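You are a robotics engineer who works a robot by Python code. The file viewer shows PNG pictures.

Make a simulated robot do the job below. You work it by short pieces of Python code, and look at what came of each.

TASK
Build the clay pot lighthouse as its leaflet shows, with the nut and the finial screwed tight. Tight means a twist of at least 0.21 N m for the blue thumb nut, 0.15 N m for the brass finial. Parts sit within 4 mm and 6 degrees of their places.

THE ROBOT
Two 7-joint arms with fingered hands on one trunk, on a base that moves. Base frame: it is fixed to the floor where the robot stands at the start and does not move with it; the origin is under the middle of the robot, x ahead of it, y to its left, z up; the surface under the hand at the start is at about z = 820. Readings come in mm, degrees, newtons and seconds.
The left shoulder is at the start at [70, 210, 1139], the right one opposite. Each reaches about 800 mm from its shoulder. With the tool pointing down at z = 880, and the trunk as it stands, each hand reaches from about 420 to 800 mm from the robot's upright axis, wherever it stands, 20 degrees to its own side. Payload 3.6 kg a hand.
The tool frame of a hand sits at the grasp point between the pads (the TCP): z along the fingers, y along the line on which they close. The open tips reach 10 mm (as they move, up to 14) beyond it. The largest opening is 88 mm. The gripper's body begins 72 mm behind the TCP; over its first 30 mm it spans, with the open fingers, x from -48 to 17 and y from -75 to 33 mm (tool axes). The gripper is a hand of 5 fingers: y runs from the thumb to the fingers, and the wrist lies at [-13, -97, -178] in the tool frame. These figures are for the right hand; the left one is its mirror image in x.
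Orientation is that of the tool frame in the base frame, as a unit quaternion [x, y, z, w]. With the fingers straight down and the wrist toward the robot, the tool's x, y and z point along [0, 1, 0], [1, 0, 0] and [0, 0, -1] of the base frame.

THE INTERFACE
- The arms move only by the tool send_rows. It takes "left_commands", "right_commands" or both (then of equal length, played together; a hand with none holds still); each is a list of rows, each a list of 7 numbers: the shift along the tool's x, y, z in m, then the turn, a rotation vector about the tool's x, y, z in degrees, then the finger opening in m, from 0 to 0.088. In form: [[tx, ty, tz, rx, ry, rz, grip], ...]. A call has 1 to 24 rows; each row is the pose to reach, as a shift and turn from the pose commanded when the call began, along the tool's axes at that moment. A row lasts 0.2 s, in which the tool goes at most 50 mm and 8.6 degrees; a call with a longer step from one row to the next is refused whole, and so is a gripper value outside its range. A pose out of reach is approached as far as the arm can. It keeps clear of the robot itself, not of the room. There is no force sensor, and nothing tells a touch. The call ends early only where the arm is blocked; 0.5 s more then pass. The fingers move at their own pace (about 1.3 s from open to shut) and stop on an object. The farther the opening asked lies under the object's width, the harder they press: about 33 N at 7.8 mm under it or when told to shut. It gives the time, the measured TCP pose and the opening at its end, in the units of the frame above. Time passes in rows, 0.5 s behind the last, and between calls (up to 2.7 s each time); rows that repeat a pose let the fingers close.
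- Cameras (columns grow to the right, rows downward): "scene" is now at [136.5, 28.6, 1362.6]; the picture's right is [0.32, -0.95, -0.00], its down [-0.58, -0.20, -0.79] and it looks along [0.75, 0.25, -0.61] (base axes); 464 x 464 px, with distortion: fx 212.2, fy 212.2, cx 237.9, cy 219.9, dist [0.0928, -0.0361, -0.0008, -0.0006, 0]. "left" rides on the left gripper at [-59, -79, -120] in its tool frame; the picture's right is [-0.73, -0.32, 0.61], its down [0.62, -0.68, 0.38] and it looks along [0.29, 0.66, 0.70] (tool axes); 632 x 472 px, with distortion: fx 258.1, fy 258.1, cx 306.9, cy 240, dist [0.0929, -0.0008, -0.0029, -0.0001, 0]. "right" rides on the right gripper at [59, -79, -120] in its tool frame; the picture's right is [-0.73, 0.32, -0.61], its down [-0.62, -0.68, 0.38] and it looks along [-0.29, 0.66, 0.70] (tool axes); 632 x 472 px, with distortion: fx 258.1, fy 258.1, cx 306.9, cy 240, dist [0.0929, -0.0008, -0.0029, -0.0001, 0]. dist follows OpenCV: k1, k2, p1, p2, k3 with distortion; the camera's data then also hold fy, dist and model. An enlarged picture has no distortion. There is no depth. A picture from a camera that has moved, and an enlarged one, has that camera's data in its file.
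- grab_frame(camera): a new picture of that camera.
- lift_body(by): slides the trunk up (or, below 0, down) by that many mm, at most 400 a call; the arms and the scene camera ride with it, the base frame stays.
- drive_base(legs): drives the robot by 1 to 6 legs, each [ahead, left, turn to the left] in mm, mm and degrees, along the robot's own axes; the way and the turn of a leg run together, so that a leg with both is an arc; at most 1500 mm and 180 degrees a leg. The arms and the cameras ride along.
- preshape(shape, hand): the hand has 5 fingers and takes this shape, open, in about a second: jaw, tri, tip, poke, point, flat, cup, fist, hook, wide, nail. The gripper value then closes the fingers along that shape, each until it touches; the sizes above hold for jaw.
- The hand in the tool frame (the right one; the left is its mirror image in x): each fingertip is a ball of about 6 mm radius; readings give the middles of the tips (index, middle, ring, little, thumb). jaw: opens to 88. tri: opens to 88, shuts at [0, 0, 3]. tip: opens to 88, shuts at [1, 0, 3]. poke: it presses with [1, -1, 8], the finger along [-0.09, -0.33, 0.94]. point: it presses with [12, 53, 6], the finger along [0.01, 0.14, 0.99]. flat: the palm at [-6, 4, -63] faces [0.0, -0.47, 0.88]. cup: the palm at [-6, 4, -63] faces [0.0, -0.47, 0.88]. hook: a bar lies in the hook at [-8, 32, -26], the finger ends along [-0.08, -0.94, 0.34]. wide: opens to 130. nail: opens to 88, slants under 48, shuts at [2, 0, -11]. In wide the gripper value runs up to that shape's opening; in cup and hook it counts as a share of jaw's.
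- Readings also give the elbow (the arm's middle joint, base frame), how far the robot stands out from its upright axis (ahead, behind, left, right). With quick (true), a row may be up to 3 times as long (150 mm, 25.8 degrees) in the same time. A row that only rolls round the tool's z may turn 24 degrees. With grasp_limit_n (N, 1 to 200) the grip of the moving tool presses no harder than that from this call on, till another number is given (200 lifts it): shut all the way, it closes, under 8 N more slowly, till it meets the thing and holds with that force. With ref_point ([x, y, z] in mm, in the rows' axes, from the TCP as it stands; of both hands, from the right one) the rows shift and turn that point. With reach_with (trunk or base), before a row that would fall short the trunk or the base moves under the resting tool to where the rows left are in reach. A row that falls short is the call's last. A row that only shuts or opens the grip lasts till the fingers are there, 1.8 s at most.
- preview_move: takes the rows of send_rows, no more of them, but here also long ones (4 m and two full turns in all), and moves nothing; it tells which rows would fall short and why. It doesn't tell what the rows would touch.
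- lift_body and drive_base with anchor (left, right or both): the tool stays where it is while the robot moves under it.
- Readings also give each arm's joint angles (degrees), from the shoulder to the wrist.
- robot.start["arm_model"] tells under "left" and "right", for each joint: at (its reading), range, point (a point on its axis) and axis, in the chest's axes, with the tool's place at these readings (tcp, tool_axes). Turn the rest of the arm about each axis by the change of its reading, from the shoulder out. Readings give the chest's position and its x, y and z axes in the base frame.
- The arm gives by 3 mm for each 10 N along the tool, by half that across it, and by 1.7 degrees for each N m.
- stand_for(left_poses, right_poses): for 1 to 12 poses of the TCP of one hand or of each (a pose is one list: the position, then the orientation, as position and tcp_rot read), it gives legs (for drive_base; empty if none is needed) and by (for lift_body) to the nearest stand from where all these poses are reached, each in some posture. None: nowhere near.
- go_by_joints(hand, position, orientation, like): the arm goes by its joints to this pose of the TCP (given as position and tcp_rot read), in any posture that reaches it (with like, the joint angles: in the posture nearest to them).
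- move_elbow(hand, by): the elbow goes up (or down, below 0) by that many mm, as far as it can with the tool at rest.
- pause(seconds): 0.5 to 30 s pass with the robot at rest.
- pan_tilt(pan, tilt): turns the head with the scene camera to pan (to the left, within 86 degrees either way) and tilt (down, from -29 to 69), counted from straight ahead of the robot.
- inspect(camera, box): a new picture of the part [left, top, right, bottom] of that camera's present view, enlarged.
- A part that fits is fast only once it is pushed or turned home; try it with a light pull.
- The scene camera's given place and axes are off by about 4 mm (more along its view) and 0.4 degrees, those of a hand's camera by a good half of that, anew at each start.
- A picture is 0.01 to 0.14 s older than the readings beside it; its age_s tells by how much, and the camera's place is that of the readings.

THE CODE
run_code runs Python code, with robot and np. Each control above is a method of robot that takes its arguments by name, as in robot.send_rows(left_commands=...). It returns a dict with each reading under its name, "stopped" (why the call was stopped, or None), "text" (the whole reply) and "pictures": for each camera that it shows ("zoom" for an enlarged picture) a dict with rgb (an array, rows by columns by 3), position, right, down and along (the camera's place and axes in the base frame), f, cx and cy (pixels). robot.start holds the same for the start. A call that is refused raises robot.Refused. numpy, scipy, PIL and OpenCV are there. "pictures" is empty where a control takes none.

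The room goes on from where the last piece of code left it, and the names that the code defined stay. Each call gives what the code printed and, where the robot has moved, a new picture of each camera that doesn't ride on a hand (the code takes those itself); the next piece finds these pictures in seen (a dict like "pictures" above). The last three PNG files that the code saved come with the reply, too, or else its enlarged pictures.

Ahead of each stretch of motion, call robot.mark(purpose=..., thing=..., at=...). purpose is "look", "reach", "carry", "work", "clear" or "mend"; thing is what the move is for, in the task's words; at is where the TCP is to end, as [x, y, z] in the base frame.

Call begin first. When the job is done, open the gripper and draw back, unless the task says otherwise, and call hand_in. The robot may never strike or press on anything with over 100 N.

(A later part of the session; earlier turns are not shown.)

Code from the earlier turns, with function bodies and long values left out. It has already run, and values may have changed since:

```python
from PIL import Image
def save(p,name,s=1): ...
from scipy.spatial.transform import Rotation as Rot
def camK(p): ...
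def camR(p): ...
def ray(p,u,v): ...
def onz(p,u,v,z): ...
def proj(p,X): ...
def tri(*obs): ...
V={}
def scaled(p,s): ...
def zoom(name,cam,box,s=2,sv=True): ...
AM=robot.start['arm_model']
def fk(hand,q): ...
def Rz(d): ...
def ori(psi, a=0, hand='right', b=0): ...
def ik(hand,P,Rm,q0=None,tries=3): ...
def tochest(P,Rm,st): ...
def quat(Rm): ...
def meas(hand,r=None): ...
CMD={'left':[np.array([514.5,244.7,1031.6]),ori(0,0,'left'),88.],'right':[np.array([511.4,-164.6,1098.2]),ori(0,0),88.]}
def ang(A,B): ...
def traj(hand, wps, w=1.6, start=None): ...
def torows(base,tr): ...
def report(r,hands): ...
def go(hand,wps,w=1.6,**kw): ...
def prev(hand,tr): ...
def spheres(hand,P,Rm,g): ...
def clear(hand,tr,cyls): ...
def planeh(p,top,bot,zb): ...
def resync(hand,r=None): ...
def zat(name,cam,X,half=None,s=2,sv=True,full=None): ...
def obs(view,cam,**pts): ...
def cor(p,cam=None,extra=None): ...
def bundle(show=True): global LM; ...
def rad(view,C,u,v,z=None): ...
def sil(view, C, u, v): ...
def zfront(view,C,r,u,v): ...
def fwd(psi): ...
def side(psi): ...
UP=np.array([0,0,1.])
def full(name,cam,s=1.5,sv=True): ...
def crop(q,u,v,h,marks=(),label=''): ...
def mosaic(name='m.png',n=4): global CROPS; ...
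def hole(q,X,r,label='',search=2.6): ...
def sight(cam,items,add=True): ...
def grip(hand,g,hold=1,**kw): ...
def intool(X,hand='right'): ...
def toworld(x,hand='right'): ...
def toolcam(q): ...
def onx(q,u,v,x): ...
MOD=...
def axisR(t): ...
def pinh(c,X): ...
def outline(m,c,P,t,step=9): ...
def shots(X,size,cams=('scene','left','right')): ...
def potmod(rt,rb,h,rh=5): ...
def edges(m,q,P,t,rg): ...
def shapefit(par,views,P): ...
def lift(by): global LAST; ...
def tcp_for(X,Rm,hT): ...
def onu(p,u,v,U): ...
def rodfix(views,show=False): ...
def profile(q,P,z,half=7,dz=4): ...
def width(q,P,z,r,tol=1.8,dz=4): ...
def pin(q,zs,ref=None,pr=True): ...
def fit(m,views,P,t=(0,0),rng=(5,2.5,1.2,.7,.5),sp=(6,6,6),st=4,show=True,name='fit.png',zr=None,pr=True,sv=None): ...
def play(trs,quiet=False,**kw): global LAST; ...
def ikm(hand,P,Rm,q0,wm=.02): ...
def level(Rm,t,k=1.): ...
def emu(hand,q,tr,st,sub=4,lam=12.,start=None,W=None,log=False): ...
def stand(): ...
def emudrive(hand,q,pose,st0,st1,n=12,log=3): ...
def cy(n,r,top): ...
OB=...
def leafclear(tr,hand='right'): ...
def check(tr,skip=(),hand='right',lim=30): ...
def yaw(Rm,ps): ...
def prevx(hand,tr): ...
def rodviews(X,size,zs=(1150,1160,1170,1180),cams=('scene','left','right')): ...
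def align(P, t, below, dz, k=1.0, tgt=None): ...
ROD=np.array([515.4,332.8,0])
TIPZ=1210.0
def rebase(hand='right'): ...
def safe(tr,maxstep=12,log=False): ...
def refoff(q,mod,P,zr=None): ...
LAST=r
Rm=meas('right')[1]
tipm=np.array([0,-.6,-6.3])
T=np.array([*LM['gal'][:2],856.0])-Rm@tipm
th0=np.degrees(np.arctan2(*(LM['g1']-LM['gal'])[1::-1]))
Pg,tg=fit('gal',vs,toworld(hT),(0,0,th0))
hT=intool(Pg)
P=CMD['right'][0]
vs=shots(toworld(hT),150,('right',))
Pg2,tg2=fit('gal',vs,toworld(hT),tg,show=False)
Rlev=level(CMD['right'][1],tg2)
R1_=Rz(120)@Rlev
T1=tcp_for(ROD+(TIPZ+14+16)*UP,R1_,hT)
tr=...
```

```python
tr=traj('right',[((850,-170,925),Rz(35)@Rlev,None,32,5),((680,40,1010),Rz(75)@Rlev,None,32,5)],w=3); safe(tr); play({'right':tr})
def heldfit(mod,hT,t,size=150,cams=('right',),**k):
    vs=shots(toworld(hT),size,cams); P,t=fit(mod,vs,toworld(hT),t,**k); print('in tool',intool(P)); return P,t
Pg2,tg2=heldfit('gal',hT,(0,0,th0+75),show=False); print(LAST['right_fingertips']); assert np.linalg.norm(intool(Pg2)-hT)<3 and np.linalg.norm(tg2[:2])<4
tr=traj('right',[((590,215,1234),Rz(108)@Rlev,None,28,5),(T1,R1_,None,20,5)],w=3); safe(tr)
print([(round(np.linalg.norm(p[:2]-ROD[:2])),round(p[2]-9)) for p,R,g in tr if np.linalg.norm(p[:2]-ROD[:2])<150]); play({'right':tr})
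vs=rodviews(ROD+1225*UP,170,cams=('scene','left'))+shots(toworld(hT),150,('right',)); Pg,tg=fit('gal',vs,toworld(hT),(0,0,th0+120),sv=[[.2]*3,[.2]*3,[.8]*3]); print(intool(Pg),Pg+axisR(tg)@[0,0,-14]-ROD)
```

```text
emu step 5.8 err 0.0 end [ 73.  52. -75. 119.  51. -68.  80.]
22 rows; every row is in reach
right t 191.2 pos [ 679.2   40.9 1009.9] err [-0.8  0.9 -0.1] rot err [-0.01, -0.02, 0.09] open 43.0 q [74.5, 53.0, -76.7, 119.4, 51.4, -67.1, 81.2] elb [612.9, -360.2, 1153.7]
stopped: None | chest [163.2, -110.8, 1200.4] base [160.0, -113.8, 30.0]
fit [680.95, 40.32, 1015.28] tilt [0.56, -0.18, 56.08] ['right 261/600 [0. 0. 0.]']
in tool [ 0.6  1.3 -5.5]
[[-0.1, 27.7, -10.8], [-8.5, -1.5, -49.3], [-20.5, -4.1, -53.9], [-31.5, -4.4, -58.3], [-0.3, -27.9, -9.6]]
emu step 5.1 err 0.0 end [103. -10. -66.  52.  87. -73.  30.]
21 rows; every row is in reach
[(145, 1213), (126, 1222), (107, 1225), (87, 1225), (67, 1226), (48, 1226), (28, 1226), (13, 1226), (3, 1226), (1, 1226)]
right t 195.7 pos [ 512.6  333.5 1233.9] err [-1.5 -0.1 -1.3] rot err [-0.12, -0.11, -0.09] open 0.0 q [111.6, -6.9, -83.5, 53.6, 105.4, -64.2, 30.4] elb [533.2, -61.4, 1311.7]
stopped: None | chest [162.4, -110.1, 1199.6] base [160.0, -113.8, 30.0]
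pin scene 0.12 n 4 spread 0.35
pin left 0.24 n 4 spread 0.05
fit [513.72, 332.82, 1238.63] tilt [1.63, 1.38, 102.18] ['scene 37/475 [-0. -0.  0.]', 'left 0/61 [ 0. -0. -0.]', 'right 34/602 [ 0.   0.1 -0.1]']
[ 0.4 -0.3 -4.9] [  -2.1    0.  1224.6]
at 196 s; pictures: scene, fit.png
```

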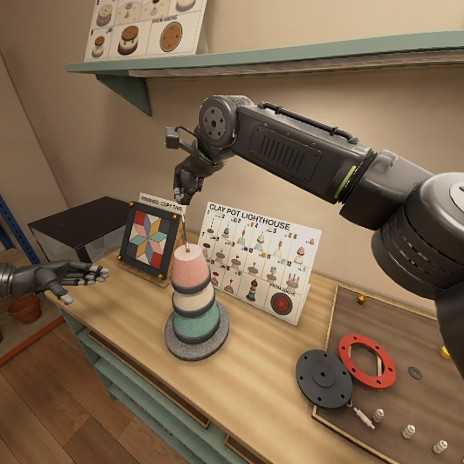

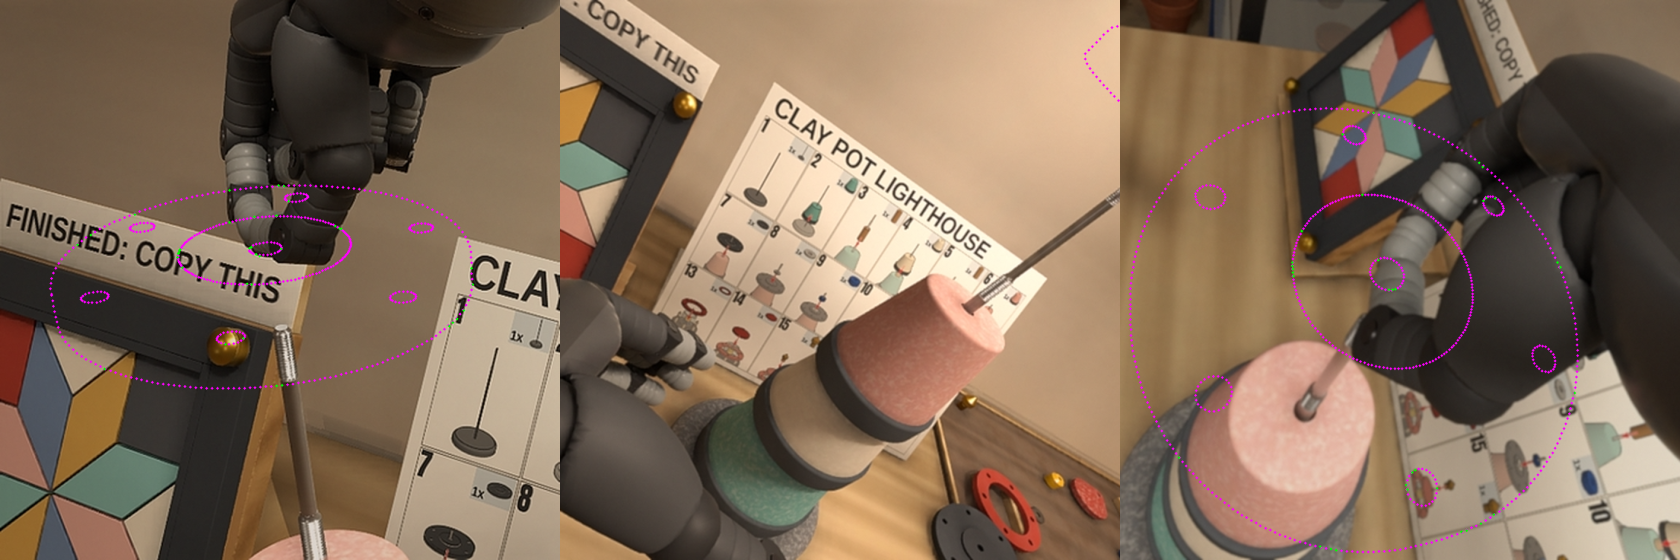

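```python
print(LAST['text'])
zoom('d1','scene',[285,325,405,445]); V['d1']['cam']='scene'
zat('d2','left',(640,-20,840),70);
full('c','right');
```

```text
time_s: 195.7
left_position: [335.0, 432.2, 1083.3]
left_tcp_rot: [0.324, 0.774, -0.329, 0.434]
left_opening: 87.6
left_shape: jaw
left_fingertips: [[-4.7, 49.0, 2.7], [9.4, 49.8, 2.8], [23.2, 49.7, 0.5], [36.4, 48.9, -15.9], [0.5, -49.6, 0.7]]
left_joint angles: [116.1, 104.3, -115.9, 103.2, 138.3, -54.4, 19.1]
left_elbow: [-66.6, 348.3, 1165.1]
right_position: [512.6, 333.5, 1233.9]
right_tcp_rot: [0.172, 0.971, 0.029, -0.165]
right_opening: 0.0
right_shape: nail
right_fingertips: [[4.0, 2.1, -10.3], [-6.7, -2.4, -49.0], [-21.4, -4.6, -54.0], [-31.4, -5.9, -59.7], [2.2, -6.4, -11.3]]
right_joint angles: [111.6, -6.9, -83.5, 53.6, 105.4, -64.2, 30.4]
right_elbow: [533.2, -61.4, 1311.7]
right joints allow a turn about the tool's z of: [40.0, -40.0]
trunk travel left (down, up): [-736.0, 204.0]
robot x, y, heading: [160.0, -113.8, 30.0]
stands out: [590.0, 267.0, 606.0, 267.0]
chest position: [162.4, -110.1, 1199.6]
chest axes: [[0.8674, 0.4976, -0.0023], [-0.4976, 0.8674, -0.0024], [0.0008, 0.0032, 1.0]]
head pan, tilt: [10.0, 30.1]
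at 196 s; pictures: d1.png, d2.png, c.png
```

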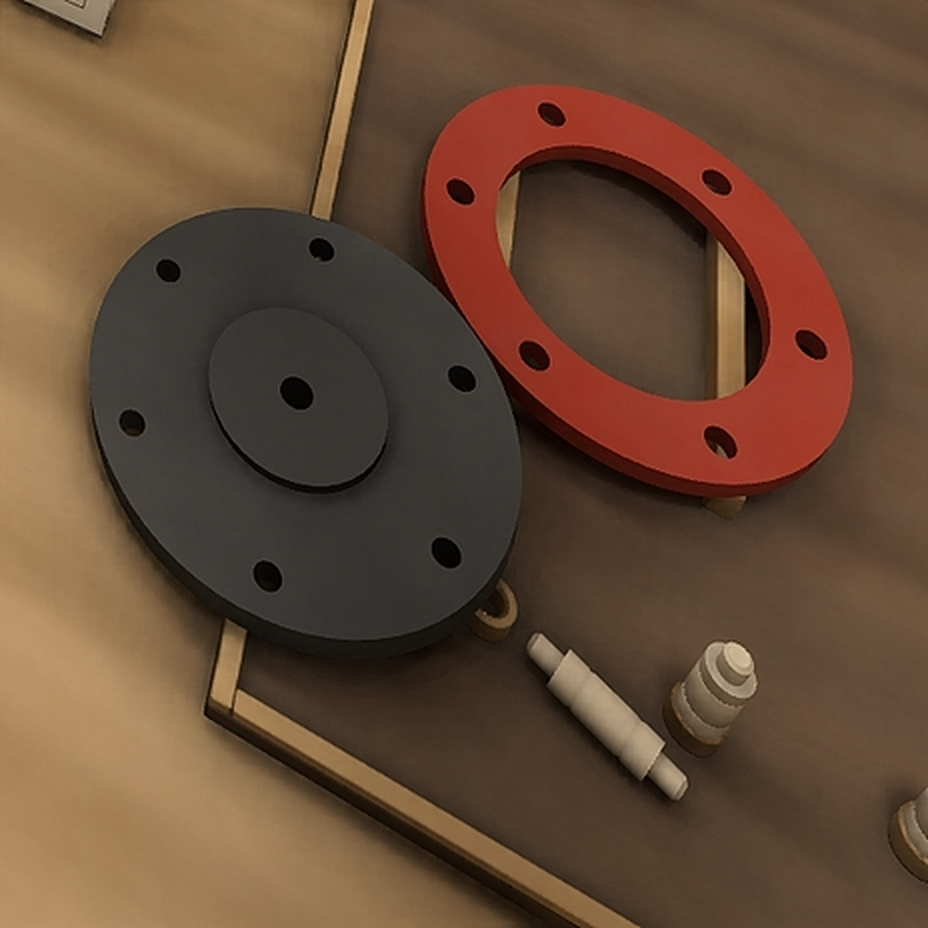

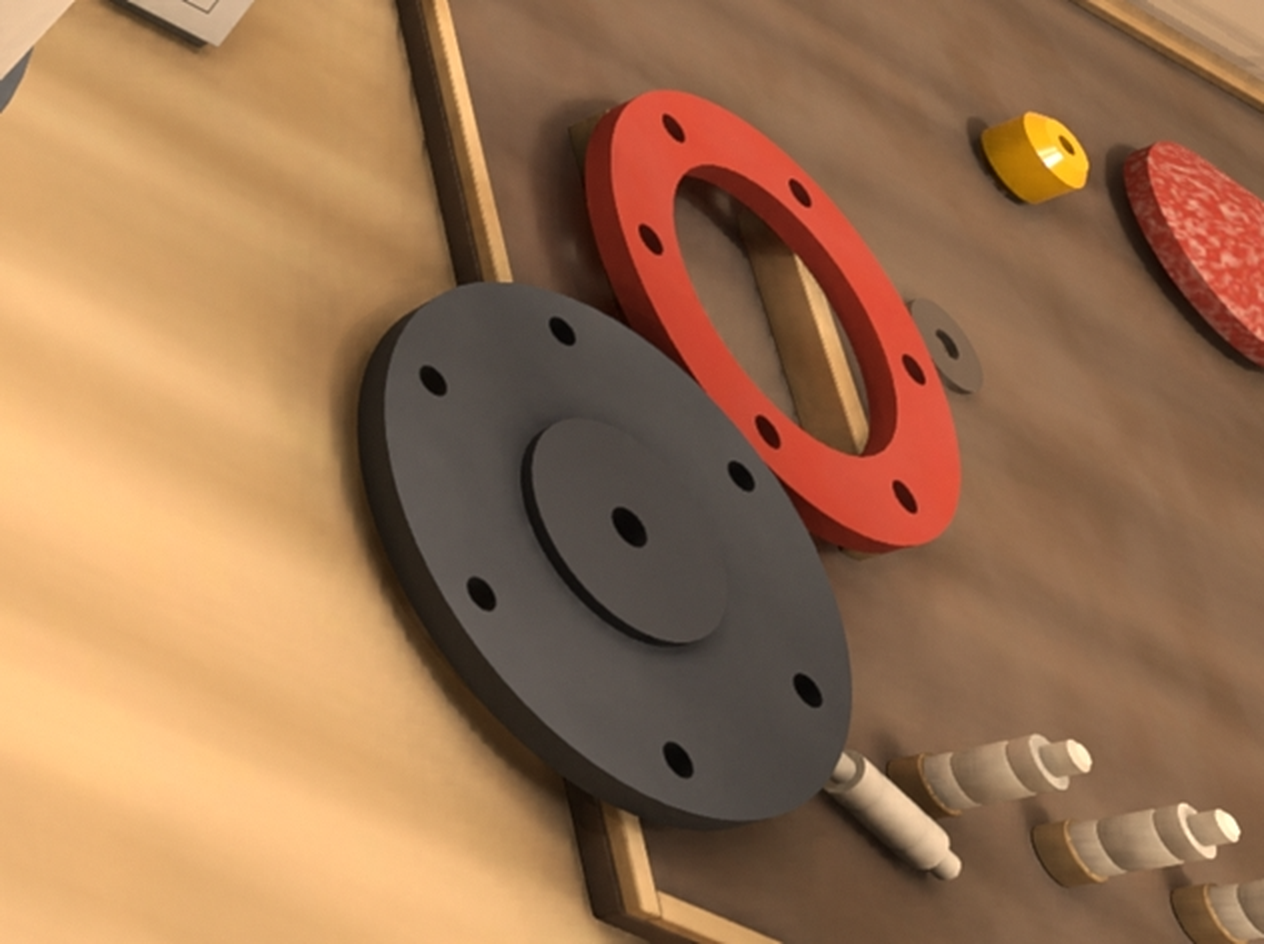

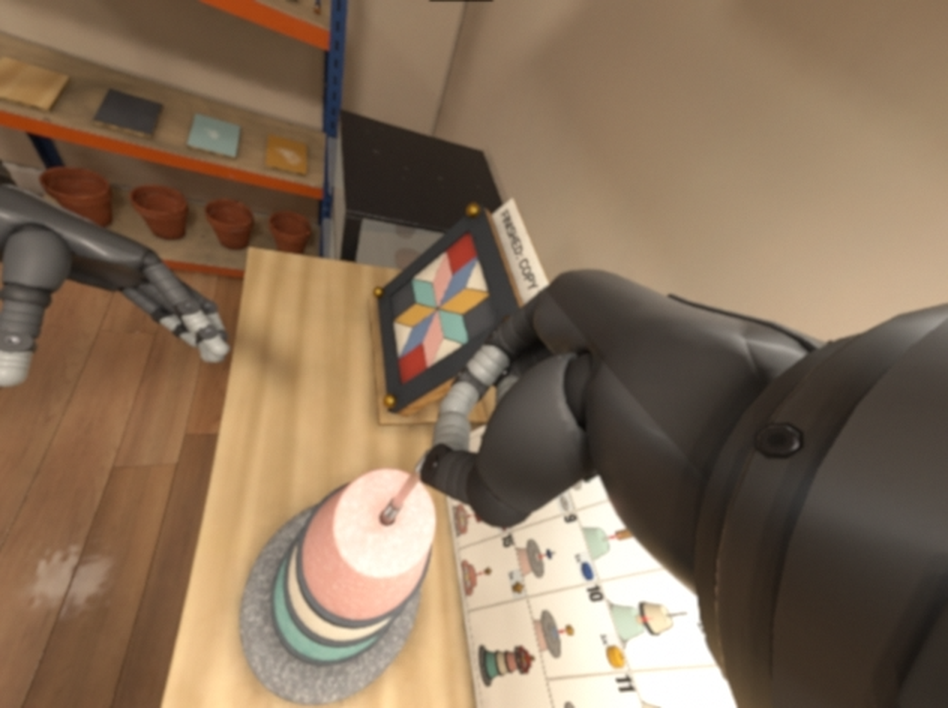

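```python
import os,glob
fs=sorted(glob.glob('*_zoom.png'),key=lambda s:int(s.split('_')[0])); print(len(os.listdir('.')),fs[-22:])
for f in fs[-22:]:
    im=Image.open(f); print(f,im.size,{k:str(v)[:230] for k,v in im.info.items()})
```

```text
36 []
at 196 s; pictures: none, as the robot has not moved
```

```python
V['d2']['cam']='left'; c1,c2=cor(V['d1']),cor(V['d2'])
GH=[tri((c1,*a),(c2,*b)) for a,b in [((297,393),(630,526)),((168,270),(433,381)),((321,249),(562,331)),((462,378),(741,476)),((446,552),(808,690)),((267,575),(678,759)),((132,423),(481,594))]]
for X,e in GH: print(X,e)
H6=np.array([g[0] for g in GH[1:]]); nrm=np.linalg.svd(H6-H6.mean(0))[2][2]; nrm*=np.sign(nrm[2]); print('normal',np.round(nrm,3).tolist(),np.degrees(np.arccos(nrm[2])))
RH=[tri((c1,*a),(c2,*b))[0] for a,b in [((551,114),(673,127)),((716,182),(799,193)),((811,344),(914,368)),((720,441),(905,496)),((534,355),(768,431)),((460,191),(651,238))]]; print('ring',np.mean(RH,0),[r_[2].round(1) for r_ in RH])
print('post ends',tri((c1,680,790),(c2,951,868)),onz(c1,535,643,834))
Tn=Rz(11)
S=full('a','scene',2.5); q=zoom('e1','scene',[170,350,330,464]); q['cam']='scene'; q=zat('e2','left',(440,120,820),110)
```

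```text
[619.9  -2.6 846. ] [0.1, 0.1]
[635.2  45.1 834.3] [0.5, 0.5]
[669.9   8.  841.5] [0.4, 0.4]
[654.6 -40.4 849.1] [0.3, 0.3]
[604.5 -51.3 849.7] [0.2, 0.2]
[570.  -14.  842.5] [0.1, 0.1]
[585.3  34.  834.5] [0.3, 0.3]
normal [-0.028, 0.166, 0.986] 9.71737113051555
ring [725.7 -71.7 847.3] [np.float64(847.2), np.float64(846.9), np.float64(847.3), np.float64(847.6), np.float64(847.6), np.float64(847.6)]
post ends (array([ 599.1, -117.8,  832.6]), [0.1, 0.1]) [607.2 -78.5 834. ]
at 196 s; pictures: a.png, e1.png, e2.png
```

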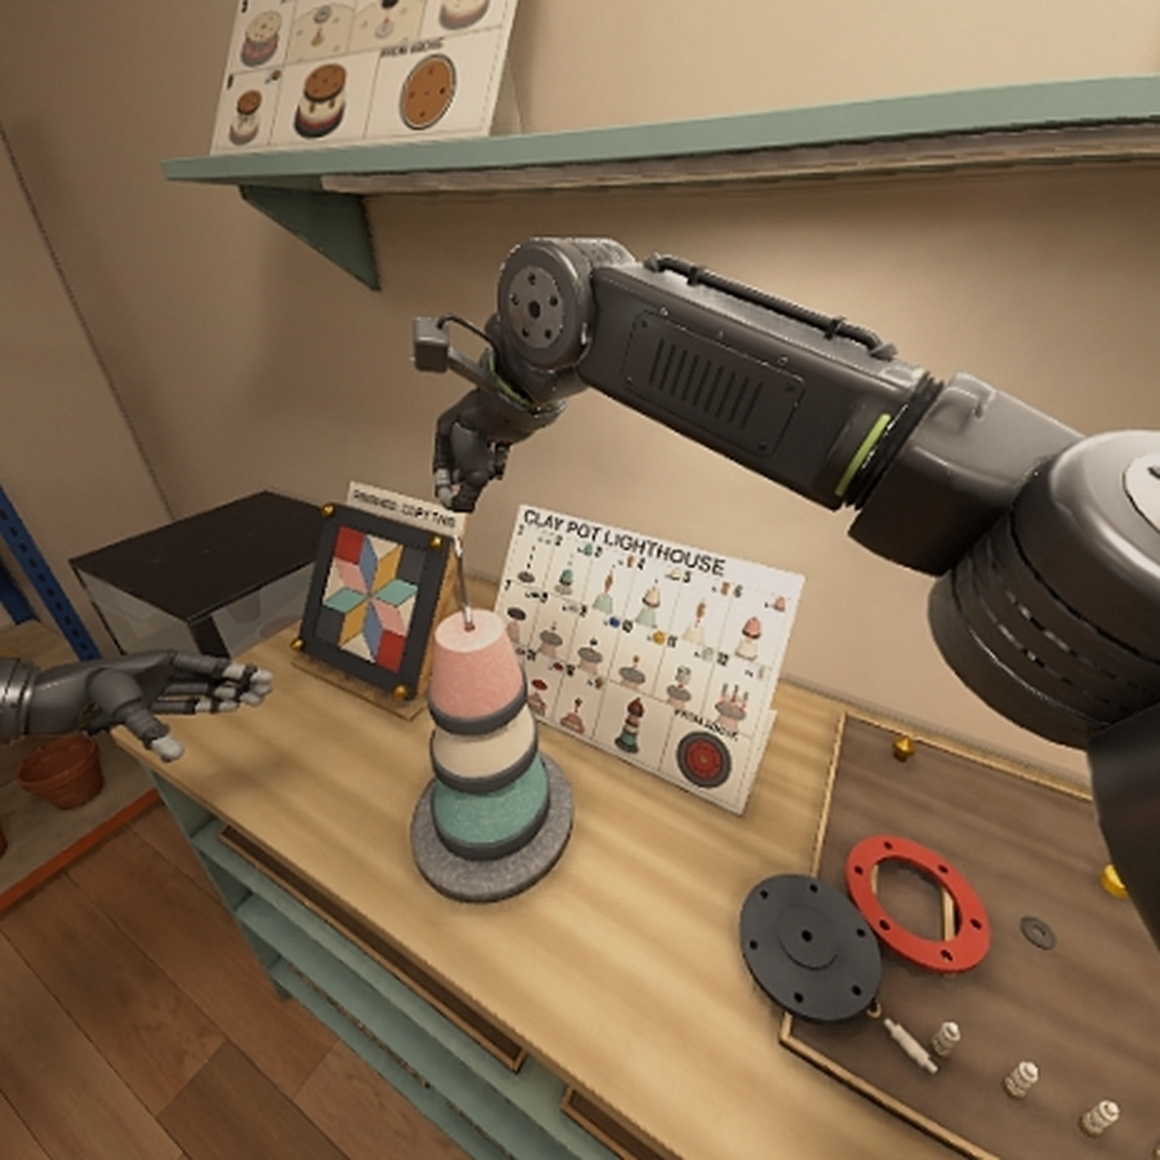

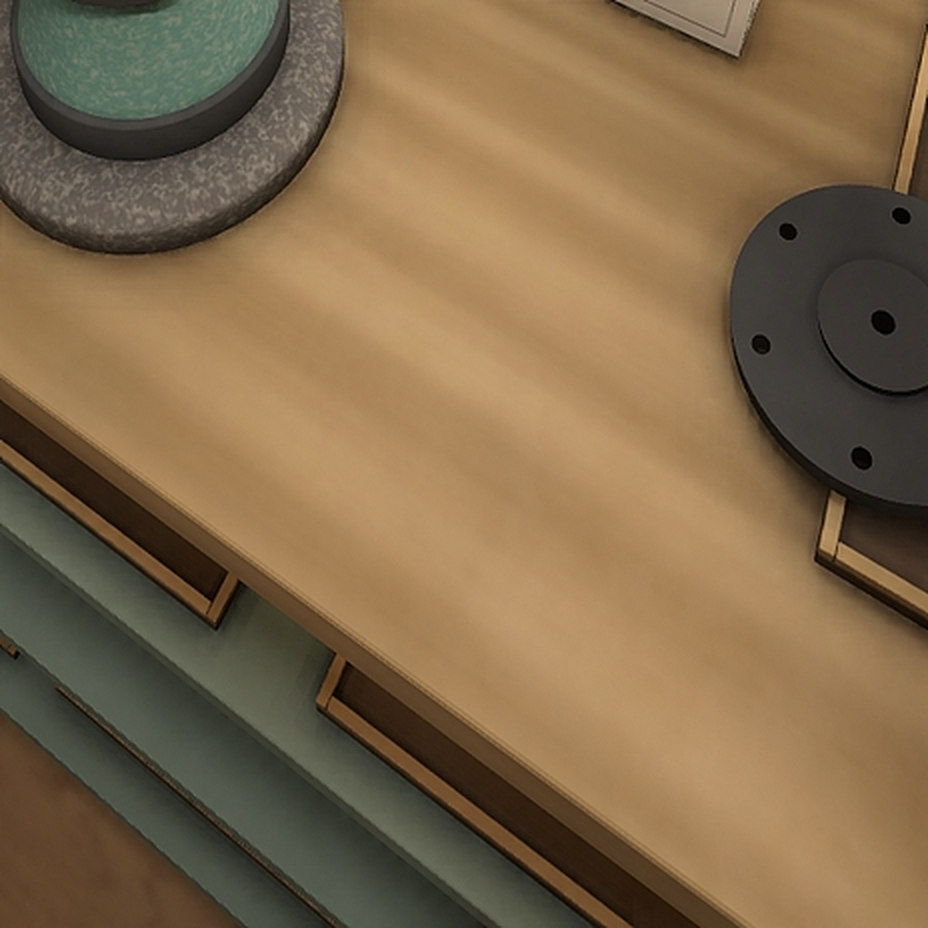

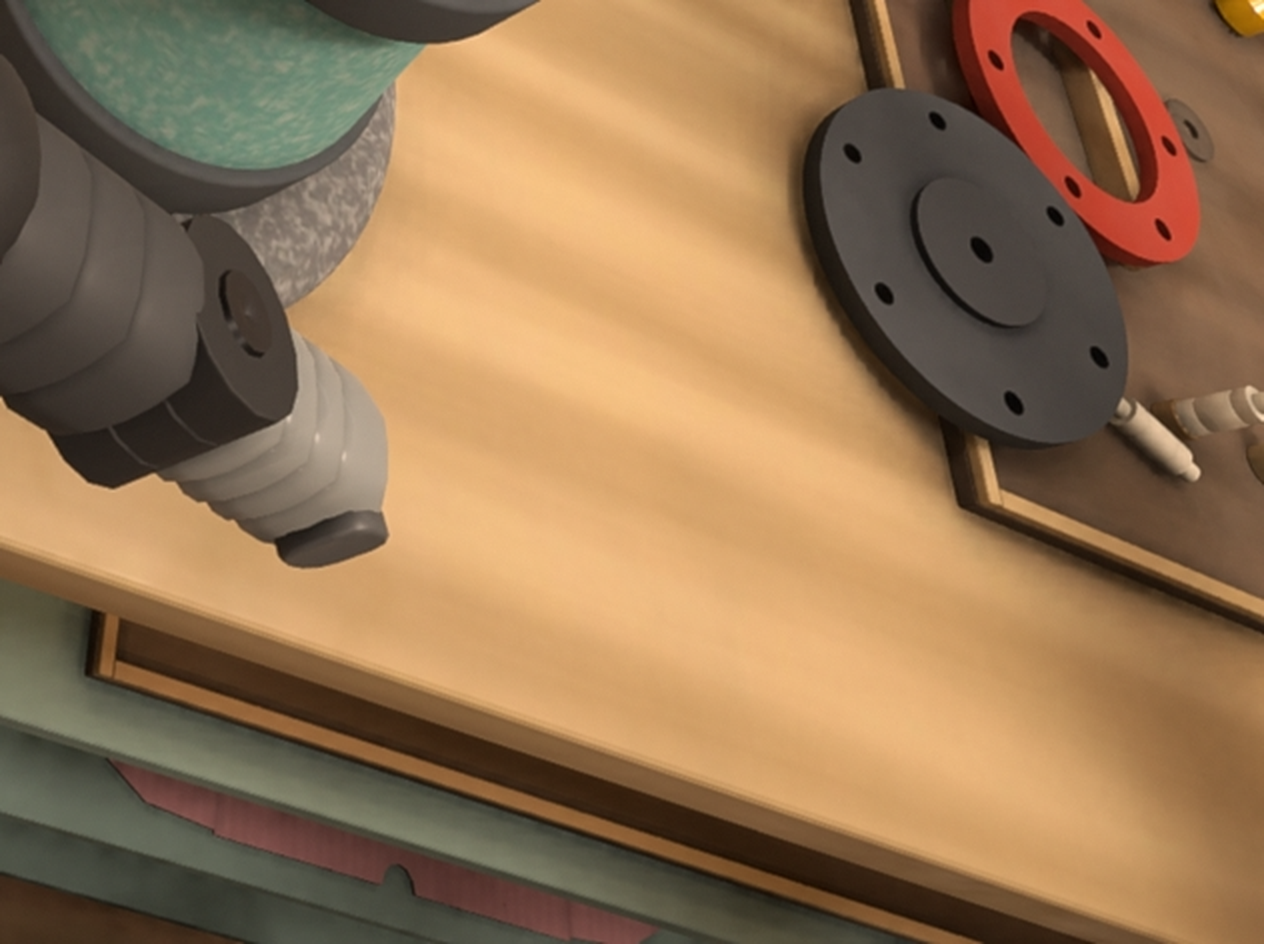

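```python
TT=822.3
for q,pts in((V['e1'],[(0,371),(375,648),(748,922)]),(V['e2'],[(0,539),(632,716),(1260,892)])): print([(Tn.T@onz(cor(q),u,v,TT))[:2] for u,v in pts])
def uv2(u,v,z): return Tn@np.array([u,v,z],float)
def flat(hd,up=1,pitch=0):
    # tool z level at heading hd, fingers on top (up=1) or underneath (-1); pitch raises the fingertips
    z=Rz(hd)@np.array([np.cos(np.radians(pitch)),0,np.sin(np.radians(pitch))]); y=up*Rz(hd)@np.array([-np.sin(np.radians(pitch)),0,np.cos(np.radians(pitch))]); return np.c_[np.cross(y,z),y,z]
rs=np.random.default_rng(0)
def allik(hand,P,Rm,st,n=10):
    lo,hi=np.array(AM[hand]['range']).T; out=[]
    for k in range(n):
        q0=rs.uniform(lo,hi); q0[:4]=rs.uniform([0,10,-90,60],[90,70,30,120]); q,e=ikm(hand,*tochest(P,Rm,st),q0)
        if e<1 and not any(np.abs(q-o).max()<35 for o in out): out.append(q)
    return [(o.round().tolist(),int(np.minimum(o-lo,hi-o).min())) for o in out]
st=stand()
for name,P,Rm,s in [('S here',uv2(402,0,827),flat(60,-1),st),('S rod',ROD+[-15,-45,1120],flat(70,-1),st),('P back',uv2(402,0,827),flat(45,1),(*uv2(-30,-80,0)[:2],30,950)),('P back2',uv2(402,0,827),flat(45,1),(*uv2(-30,-80,0)[:2],30,1050)),('P rod',ROD+[-25,-38,1120],flat(55,1),(*uv2(100,-60,0)[:2],30,1250))]:
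    print(name); [print('   ',o) for o in allik('right',P,Rm,s)]
```

```text
[array([423.8, 199.7]), array([423.2,  18.1]), array([ 423. , -117.7])]
[array([423.8, 235. ]), array([431.9,  41.5]), array([ 442.7, -214.4])]
S here
    ([-11.0, 22.0, -65.0, 123.0, 144.0, 57.0, 45.0], 19)
    ([-8.0, 23.0, -68.0, 123.0, -36.0, -59.0, -133.0], 21)
    ([-47.0, -13.0, -30.0, 123.0, -11.0, -33.0, 156.0], 10)
S rod
    ([95.0, 7.0, -92.0, 107.0, -135.0, 65.0, 73.0], 16)
    ([96.0, 7.0, -92.0, 107.0, 45.0, -65.0, -107.0], 16)
P back
    ([6.0, 35.0, -50.0, 129.0, 79.0, 48.0, -72.0], 14)
    ([21.0, 43.0, -67.0, 129.0, -94.0, -62.0, 106.0], 14)
    ([-21.0, -8.0, -15.0, 129.0, -35.0, 19.0, 26.0], 14)
P back2
    ([-22.0, -6.0, -12.0, 111.0, -18.0, 37.0, 10.0], 17)
    ([1.0, 31.0, -51.0, 111.0, 58.0, 55.0, -50.0], 26)
P rod
    ([17.0, 6.0, -53.0, 102.0, 67.0, 34.0, -63.0], 29)
    ([4.0, -7.0, -37.0, 102.0, 25.0, 20.0, -33.0], 16)
    ([35.0, 15.0, -73.0, 102.0, -92.0, -54.0, 110.0], 26)
at 196 s; pictures: none, as the robot has not moved
```

```python
for zc in (1200,1130,1080):
  for v,hd in((60,60),(60,50),(20,55)):
    print(zc,v,hd,allik('right',uv2(411,v,827),flat(hd,1),(*st[:3],zc),6))
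for v,hd in((60,60),(60,50)):
    print(robot.stand_for(right_poses=[list(uv2(411,v,827))+quat(flat(hd,1)),list(uv2(411,v,827)-45*Rz(hd)[:,0])+quat(flat(hd,1))])['text'])
print(robot.preview_move(right_commands=torows(CMD['right'],[(uv2(500,0,1150),ori(60,20),60),(uv2(450,20,1000),ori(60,0),60),(uv2(400,30,930),ori(60,0,b=-45),60),(uv2(385,30,860),flat(60,1),60),(uv2(411,60,827),flat(60,1),60)]))['text'])
print(np.round(ori(60,0,b=-90),2).tolist(),np.round(flat(60,1),2).tolist())
```

```text
1200 60 60 [([-14.0, -3.0, -40.0, 68.0, 0.0, 68.0, -15.0], 12), ([-23.0, -23.0, -9.0, 68.0, 140.0, -76.0, -172.0], 0)]
1200 60 50 [([-8.0, -1.0, -56.0, 65.0, 24.0, 75.0, -35.0], 5), ([-4.0, 1.0, -62.0, 65.0, -149.0, -77.0, 141.0], 3)]
1200 20 55 [([-16.0, 3.0, -44.0, 73.0, 10.0, 70.0, -22.0], 10), ([-5.0, 11.0, -64.0, 73.0, -148.0, -75.0, 144.0], 5)]
1130 60 60 [([1.0, 14.0, -72.0, 89.0, 42.0, 63.0, -45.0], 17), ([-32.0, -20.0, -18.0, 89.0, 141.0, -62.0, -169.0], 2), ([-20.0, -0.0, -41.0, 89.0, -1.0, 54.0, -15.0], 22)]
1130 60 50 [([-22.0, -4.0, -42.0, 86.0, 5.0, 58.0, -28.0], 18), ([-6.0, 7.0, -64.0, 86.0, -144.0, -65.0, 131.0], 15)]
1130 20 55 [([-21.0, 7.0, -45.0, 94.0, 12.0, 57.0, -27.0], 24), ([-36.0, -20.0, -16.0, 94.0, 143.0, -64.0, -170.0], 2)]
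1080 60 60 [([-17.0, 6.0, -50.0, 101.0, 14.0, 45.0, -29.0], 29), ([-4.0, 15.0, -66.0, 101.0, -141.0, -53.0, 132.0], 23), ([6.0, 18.0, -77.0, 101.0, 52.0, 60.0, -56.0], 21), ([-35.0, -19.0, -24.0, 101.0, 139.0, -53.0, -166.0], 4)]
1080 60 50 [([-3.0, 11.0, -70.0, 98.0, -134.0, -61.0, 119.0], 19), ([-27.0, -6.0, -40.0, 98.0, -2.0, 49.0, -25.0], 16), ([-8.0, 9.0, -63.0, 98.0, 38.0, 57.0, -55.0], 24)]
1080 20 55 [([-28.0, 4.0, -40.0, 106.0, 2.0, 47.0, -21.0], 27), ([-41.0, -19.0, -20.0, 106.0, 141.0, -56.0, -167.0], 4)]
legs: []
by: -100.0
legs: []
by: -100.0
right hand would fall short: row 3, 4, 5 (row 3: joint 4, 6 at its end (1 is at the shoulder); short by 43.0 mm and 23.0 degrees; another posture of the arm reaches the last pose; with reach_with the robot looks for a place from which the rows are in reach)
right fingertips at the last pose, as now bent (base frame): [[383.0, 130.0, 828.0], [373.0, 92.0, 824.0], [383.0, 79.0, 822.0], [389.0, 71.0, 821.0], [384.0, 128.0, 820.0]]
[[-0.87, 0.0, 0.5], [0.5, 0.0, 0.87], [0.0, 1.0, -0.0]] [[-0.87, 0.0, 0.5], [0.5, 0.0, 0.87], [0.0, 1.0, 0.0]]
at 196 s; pictures: scene
```

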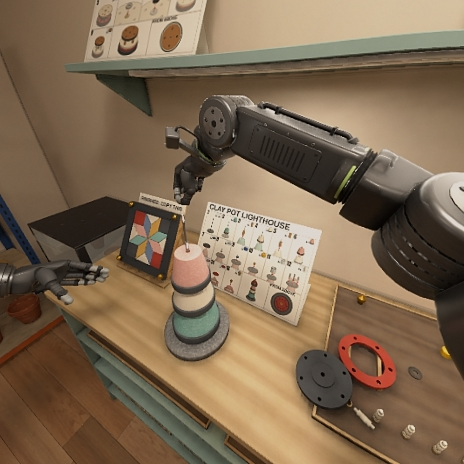

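```python
def tiltR(n):
    ax=np.cross(UP,n); return Rot.from_rotvec(ax/np.linalg.norm(ax)*np.arccos(n[2])).as_matrix()
Qd=tiltR(nrm); GC=GH[0][0]; thd=np.degrees(np.arctan2(*(Qd.T@(GH[2][0]-GC))[1::-1])); print('hole angle',thd)
OB['ring']=(725.7,-71.7,63,820,848); del OB['p1']; OB['disc']=(*GC[:2],62,820,846)
rebase(); Rn=Qd@ori(25,20); Hv=GC+26*nrm-Rn@tipm
tr=traj('right',[((560,250,1232),ori(55,20),40,35),((615,60,1020),Qd@ori(33,20),57),(Hv,Rn,57,30)],w=2); safe(tr); check(tr)
robot.mark(purpose='mend',thing='gallery disc',at=list(GC))
play({'right':tr})
tv=Rot.from_matrix(Qd@Rz(thd)).as_rotvec(degrees=True)
vs=shots(GC,150,('right','left')); Pg,tg=fit('gal',vs,GC,tv); print(intool(Pg),LAST['right_fingertips'])
```

```text
hole angle 12.739725217940746
emu step 9.0 err 0.0 end [  88.   47. -121.  124.   29.  -60.  111.]
18 rows; every row is in reach
near: {'ring': 23, 'rod': 13, 'disc': 6} leaflet/wall (91, 281) floor 25
right t 199.8 pos [621.3   2.7 865. ] err [ 2.4 -0.2 -0.4] rot err [-0.26, 0.01, 0.07] open 56.8 q [89.9, 46.2, -122.6, 123.8, 29.6, -58.9, 111.5] elb [627.1, -323.9, 1180.2]
stopped: None | chest [163.0, -111.3, 1198.0] base [160.0, -113.8, 30.0]
fit [620.14, -1.54, 847.92] tilt [-9.92, -0.61, 12.47] ['right 304/596 [0.3 0.2 0.7]', 'left 285/454 [-1.  -0.6 -2. ]']
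[-6.4 -2.  16.3] [[-0.5, 34.8, -5.9], [-7.6, -2.9, -37.9], [-20.9, -6.1, -46.9], [-29.9, -6.6, -51.9], [0.1, -35.3, -5.2]]
at 200 s; pictures: scene, fit.png
```

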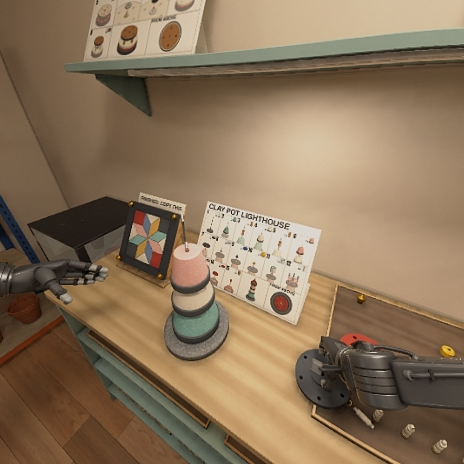

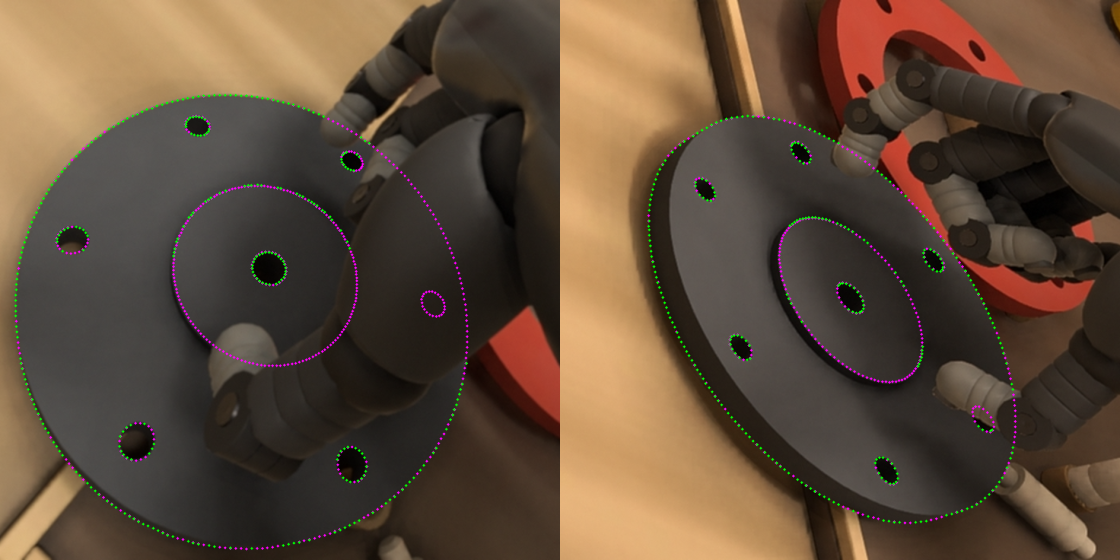

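```python
nrm=axisR(tg)[:,2]; GC=Pg-0.6*nrm; rebase(); Rm=meas('right')[1]
T=GC-Rm@np.array([0,-.3,-6.3])
go('right',[(T+6*nrm,None,56,9),(T,None,None,3)]); print([toworld(LAST['right_fingertips'][i])-GC for i in(0,4)])
grip('right',0,grasp_limit_n=10); assert 38<LAST['right_opening']<48
hT=np.array([0.3,0,-5.8]); Rl0=tiltR(nrm).T@CMD['right'][1]
A=np.array([*GC[:2],0])+[-8,8,GC[2]+12]; Bm=uv2(560,-25,856); Cm=uv2(520,10,TT+14+3)
R2=yaw(Rl0,42)
tr=traj('right',[(tcp_for(A,Rl0,hT),Rl0,None,7,4),(tcp_for(Bm,R2,hT),R2,None,30,7),(tcp_for(Cm,R2,hT),R2,None,20),(tcp_for(Cm-4*UP,R2,hT),R2,None,4)]); safe(tr)
play({'right':tr})
Pg,tg=heldfit('gal',hT,(0,0,12.5+17),cams=('right','left','scene'))
```

```text
right t 201.5 pos [618.2  -0.1 845.2] err [-1.5  0.5  4.1] rot err [-0.29, 0.17, 0.08] open 56.0 q [86.5, 45.9, -122.7, 121.9, 26.3, -57.9, 112.3] elb [628.8, -323.8, 1169.0]
stopped: None | chest [161.8, -111.4, 1197.5] base [160.0, -113.8, 30.0]
[array([29.5, 14.6,  1.7]), array([-32.9, -13. ,   6.9])]
opening 42.1 tips [[0.4, 26.5, -9.7], [-7.6, -2.9, -37.9], [-20.9, -6.1, -46.9], [-29.9, -6.6, -51.9], [1.3, -29.7, -11.0]] pos err [-1.   1.1  2. ]
emu step 4.2 err 0.0 end [  77.   28. -118.  118.   16.  -54.  117.]
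12 rows; every row is in reach
right t 205.0 pos [506.6 110.6 829.8] err [-0.8  0.3  0. ] rot err [-0.33, 0.01, -0.15] open 43.2 q [76.6, 28.2, -117.9, 117.5, 15.8, -54.3, 116.7] elb [623.6, -232.7, 1121.2]
stopped: None | chest [164.1, -111.1, 1201.0] base [160.0, -113.8, 30.0]
fit [509.35, 108.52, 835.47] tilt [-1.48, -0.46, 28.58] ['right 309/602 [ 0.7 -0.2  0.6]', 'left 283/475 [-0.5  0.1 -1.9]', 'scene 220/441 [-1.3  0.5  0.2]']
in tool [-1.2  0.6 -6.5]
at 205 s; pictures: scene, fit.png
```

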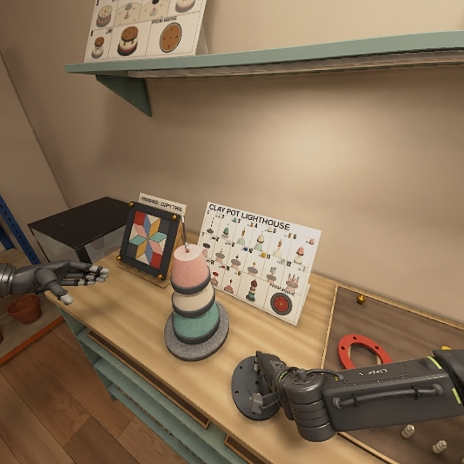

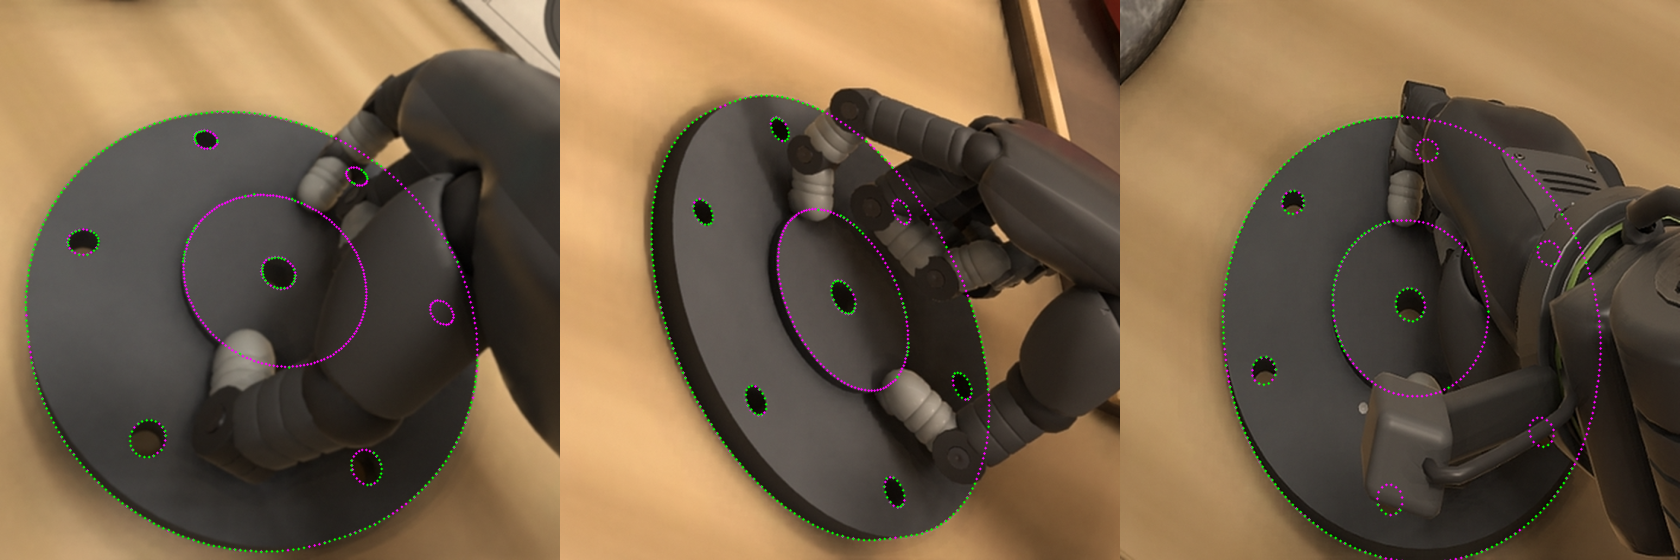

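```python
hT=intool(Pg); Rn=yaw(level(CMD['right'][1],tg),50); err=meas('right')[0]-CMD['right'][0]
tr=traj('right',[(tcp_for(uv2(454,50,834.7),Rn,hT)-err,Rn,None,16,4)],w=2); safe(tr); play({'right':tr})
Pg,tg=heldfit('gal',hT,(0,0,36.5),size=190,cams=('right','left','scene')); print(Tn.T@Pg)
```

```text
emu step 1.8 err 0.0 end [  74.   19. -117.  118.   14.  -57.  117.]
7 rows; every row is in reach
right t 206.7 pos [432.8 136.9 829.9] err [-1.  -0.4  0.8] rot err [-0.03, -0.12, -0.25] open 43.2 q [73.9, 19.5, -117.6, 118.5, 13.4, -57.2, 116.9] elb [613.1, -187.0, 1101.8]
stopped: None | chest [161.6, -109.9, 1198.5] base [160.0, -113.8, 30.0]
fit [435.59, 135.02, 833.89] tilt [-0.08, -0.46, 36.43] ['right 242/479 [ 0.3 -0.3  0.6]', 'left 218/372 [-0.2  0.2 -1.8]', 'scene 173/363 [-0.7  0.5  0.4]']
in tool [-1.7  0.4 -4.9]
[453.3  49.4 833.9]
at 207 s; pictures: scene, fit.png
```

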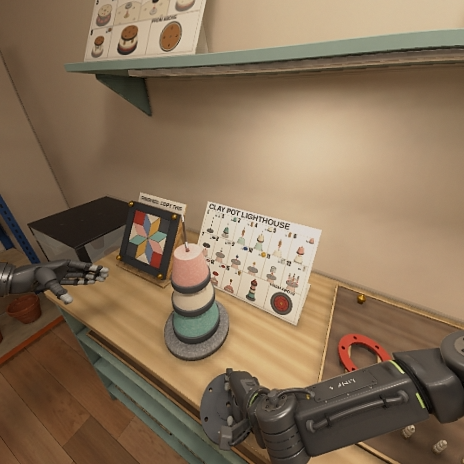

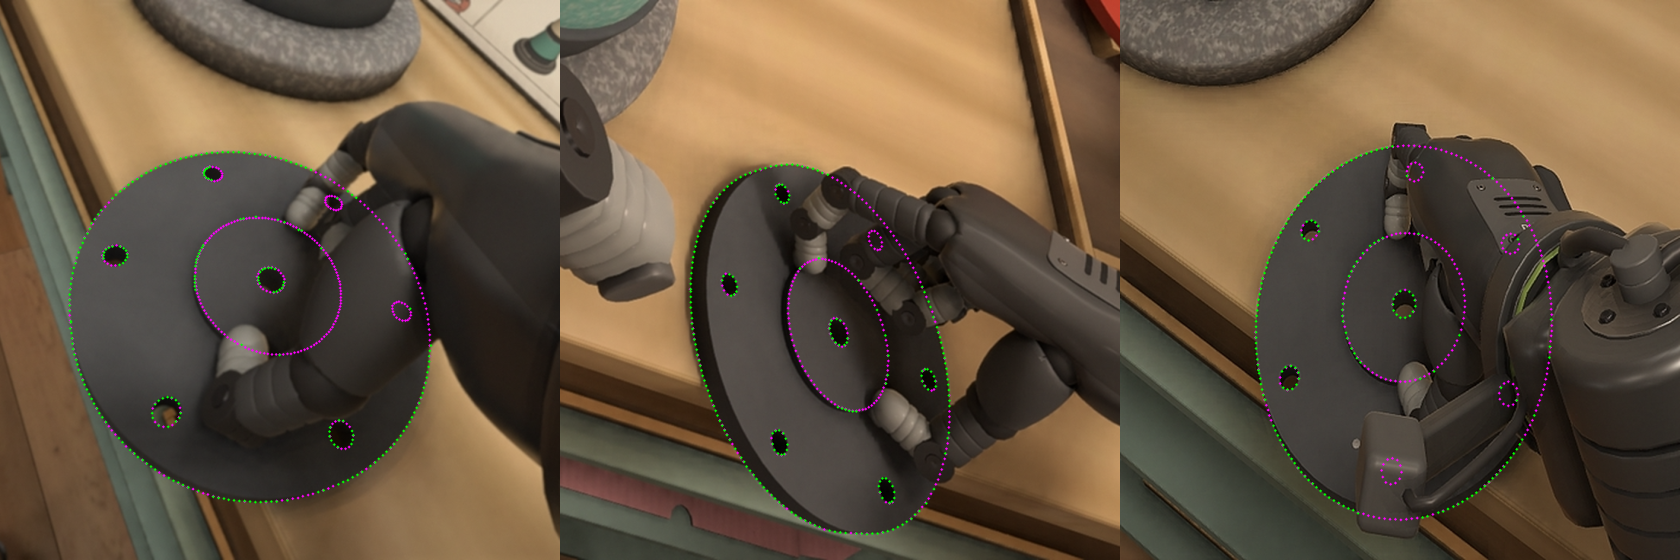

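```python
DISC=Pg.copy(); DTH=tg[2]; OB['disc']=(*DISC[:2],62,820,834)
robot.mark(purpose='clear',thing='gallery disc',at=list(CMD['right'][0]+90*UP))
P,Rm,_=CMD['right']; play({'right':[(P+1.5*UP,Rm,54),(P+4*UP,Rm,54),(P+7*UP,Rm,54),(P+16*UP,Rm,54),(P+40*UP,Rm,54),(P+70*UP,Rm,54),(P+85*UP,Rm,54)]})
vs=shots(DISC,170,('right','left')); DISC,tg=fit('gal',vs,DISC,(0,0,DTH),show=False); print(Tn.T@DISC)
def tableclear(hand,tr,o=None):
    m=1e9
    for k,t in enumerate(tr):
        c,rr=spheres(hand,*t)
        if o:
            e=o[k][3]; w=c[-1]; c=np.vstack([c,[w+(e-w)*s for s in(.25,.5,.75,1)]]); rr=np.r_[rr,[55,55,55,65]]
        u=(c@Tn)[:,0]; m=min(m,(np.linalg.norm(np.maximum(np.c_[420-u,c[:,2]-820],0),axis=1)-rr).min())
    return round(m)
hd=38; Gp=DISC*[1,1,0]+[0,0,825]-45*Rz(24)[:,0]-3*Rz(hd)[:,0]
for (bu,bv,zc) in((0,-70,1070),(-30,-100,1020)):
    b=uv2(bu,bv,0); st2=(b[0],b[1],30,zc); sh=np.array([b[0]-st[0],b[1]-st[1],0]); s_=[CMD['right'][0]+sh+(zc-1199)*UP*0,CMD['right'][1],54]
    print(st2,s_[0]); st1=(b[0],b[1],30,1199); s_[0]=s_[0]+(zc-1199)*UP
    t1=traj('right',[(Gp-70*Rz(hd)[:,0],flat(hd,1),40,30,7),(Gp,None,None,15)],start=s_); o=emu('right',LAST['right_joint angles'],t1,st2,start=s_,log=3); print('table',tableclear('right',t1,o))
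```

```text
right t 208.6 pos [433.7 138.3 913.7] err [-0.1  1.  -0.4] rot err [-0.03, -0.12, -0.25] open 54.6 q [84.8, 20.9, -112.1, 128.0, 26.6, -61.8, 115.2] elb [625.5, -189.0, 1161.1]
stopped: None | chest [161.9, -110.3, 1200.1] base [160.0, -113.8, 30.0]
fit [435.73, 135.02, 834.13] tilt [0.04, 0.24, 37.51] ['right 250/504 [ 0.3 -0.2  1.2]', 'left 293/412 [-0.6  0.5 -2.3]']
[453.5  49.4 834.1]
(np.float64(13.356629676358136), np.float64(-68.71390284133649), 30, 1070) [287.2 182.4 914.1]
   [  84.   21. -113.  129.   23.  -64.  116.] err 0 step 3 [ 473. -145. 1030.]
   [ 111.   -6. -142.  137.    9.  -81.  163.] err 4 step 43 [ 404.  -28. 1157.]
   [ 122.  -12. -142.  137.   17.  -81.  164.] err 44 step 6 [ 366.  -16. 1207.]
   [ 129.  -12. -142.  138.   21.  -81.  164.] err 87 step 2 [ 346.  -25. 1241.]
   [ 137.  -12. -142.  138.   26.  -81.  164.] err 132 step 3 [ 325.  -37. 1271.]
   [ 142.  -12. -142.  138.   29.  -81.  164.] err 145 step 1 [ 310.  -45. 1288.]
   [ 143.  -12. -142.  138.   29.  -81.  164.] err 133 step 0 [ 305.  -48. 1294.]
   [ 143.  -12. -142.  138.   29.  -81.  164.] err 132 step 0 [ 305.  -49. 1294.]
table 5
(np.float64(-10.367915965775442), np.float64(-103.88698820606275), 30, 1020) [263.5 147.2 914.1]
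   [  84.   21. -112.  129.   24.  -64.  116.] err 0 step 3 [ 450. -180.  981.]
   [ 112.   -6. -141.  137.   11.  -81.  163.] err 0 step 43 [ 377.  -64. 1116.]
   [ 121.   -7. -141.  138.   13.  -81.  163.] err 36 step 3 [ 360.  -72. 1159.]
   [ 135.  -14. -141.  139.   23.  -81.  167.] err 72 step 3 [ 300.  -64. 1214.]
   [ 144.  -14. -141.  139.   27.  -81.  167.] err 111 step 3 [ 272.  -81. 1246.]
   [ 149.  -14. -141.  139.   30.  -81.  167.] err 122 step 0 [ 254.  -91. 1262.]
   [ 148.  -14. -141.  136.   31.  -81.  167.] err 115 step 2 [ 260.  -88. 1258.]
   [ 147.  -14. -141.  135.   31.  -81.  167.] err 114 step 1 [ 261.  -87. 1256.]
table 5
at 209 s; pictures: scene, 592_zoom.png, 594_zoom.png
```

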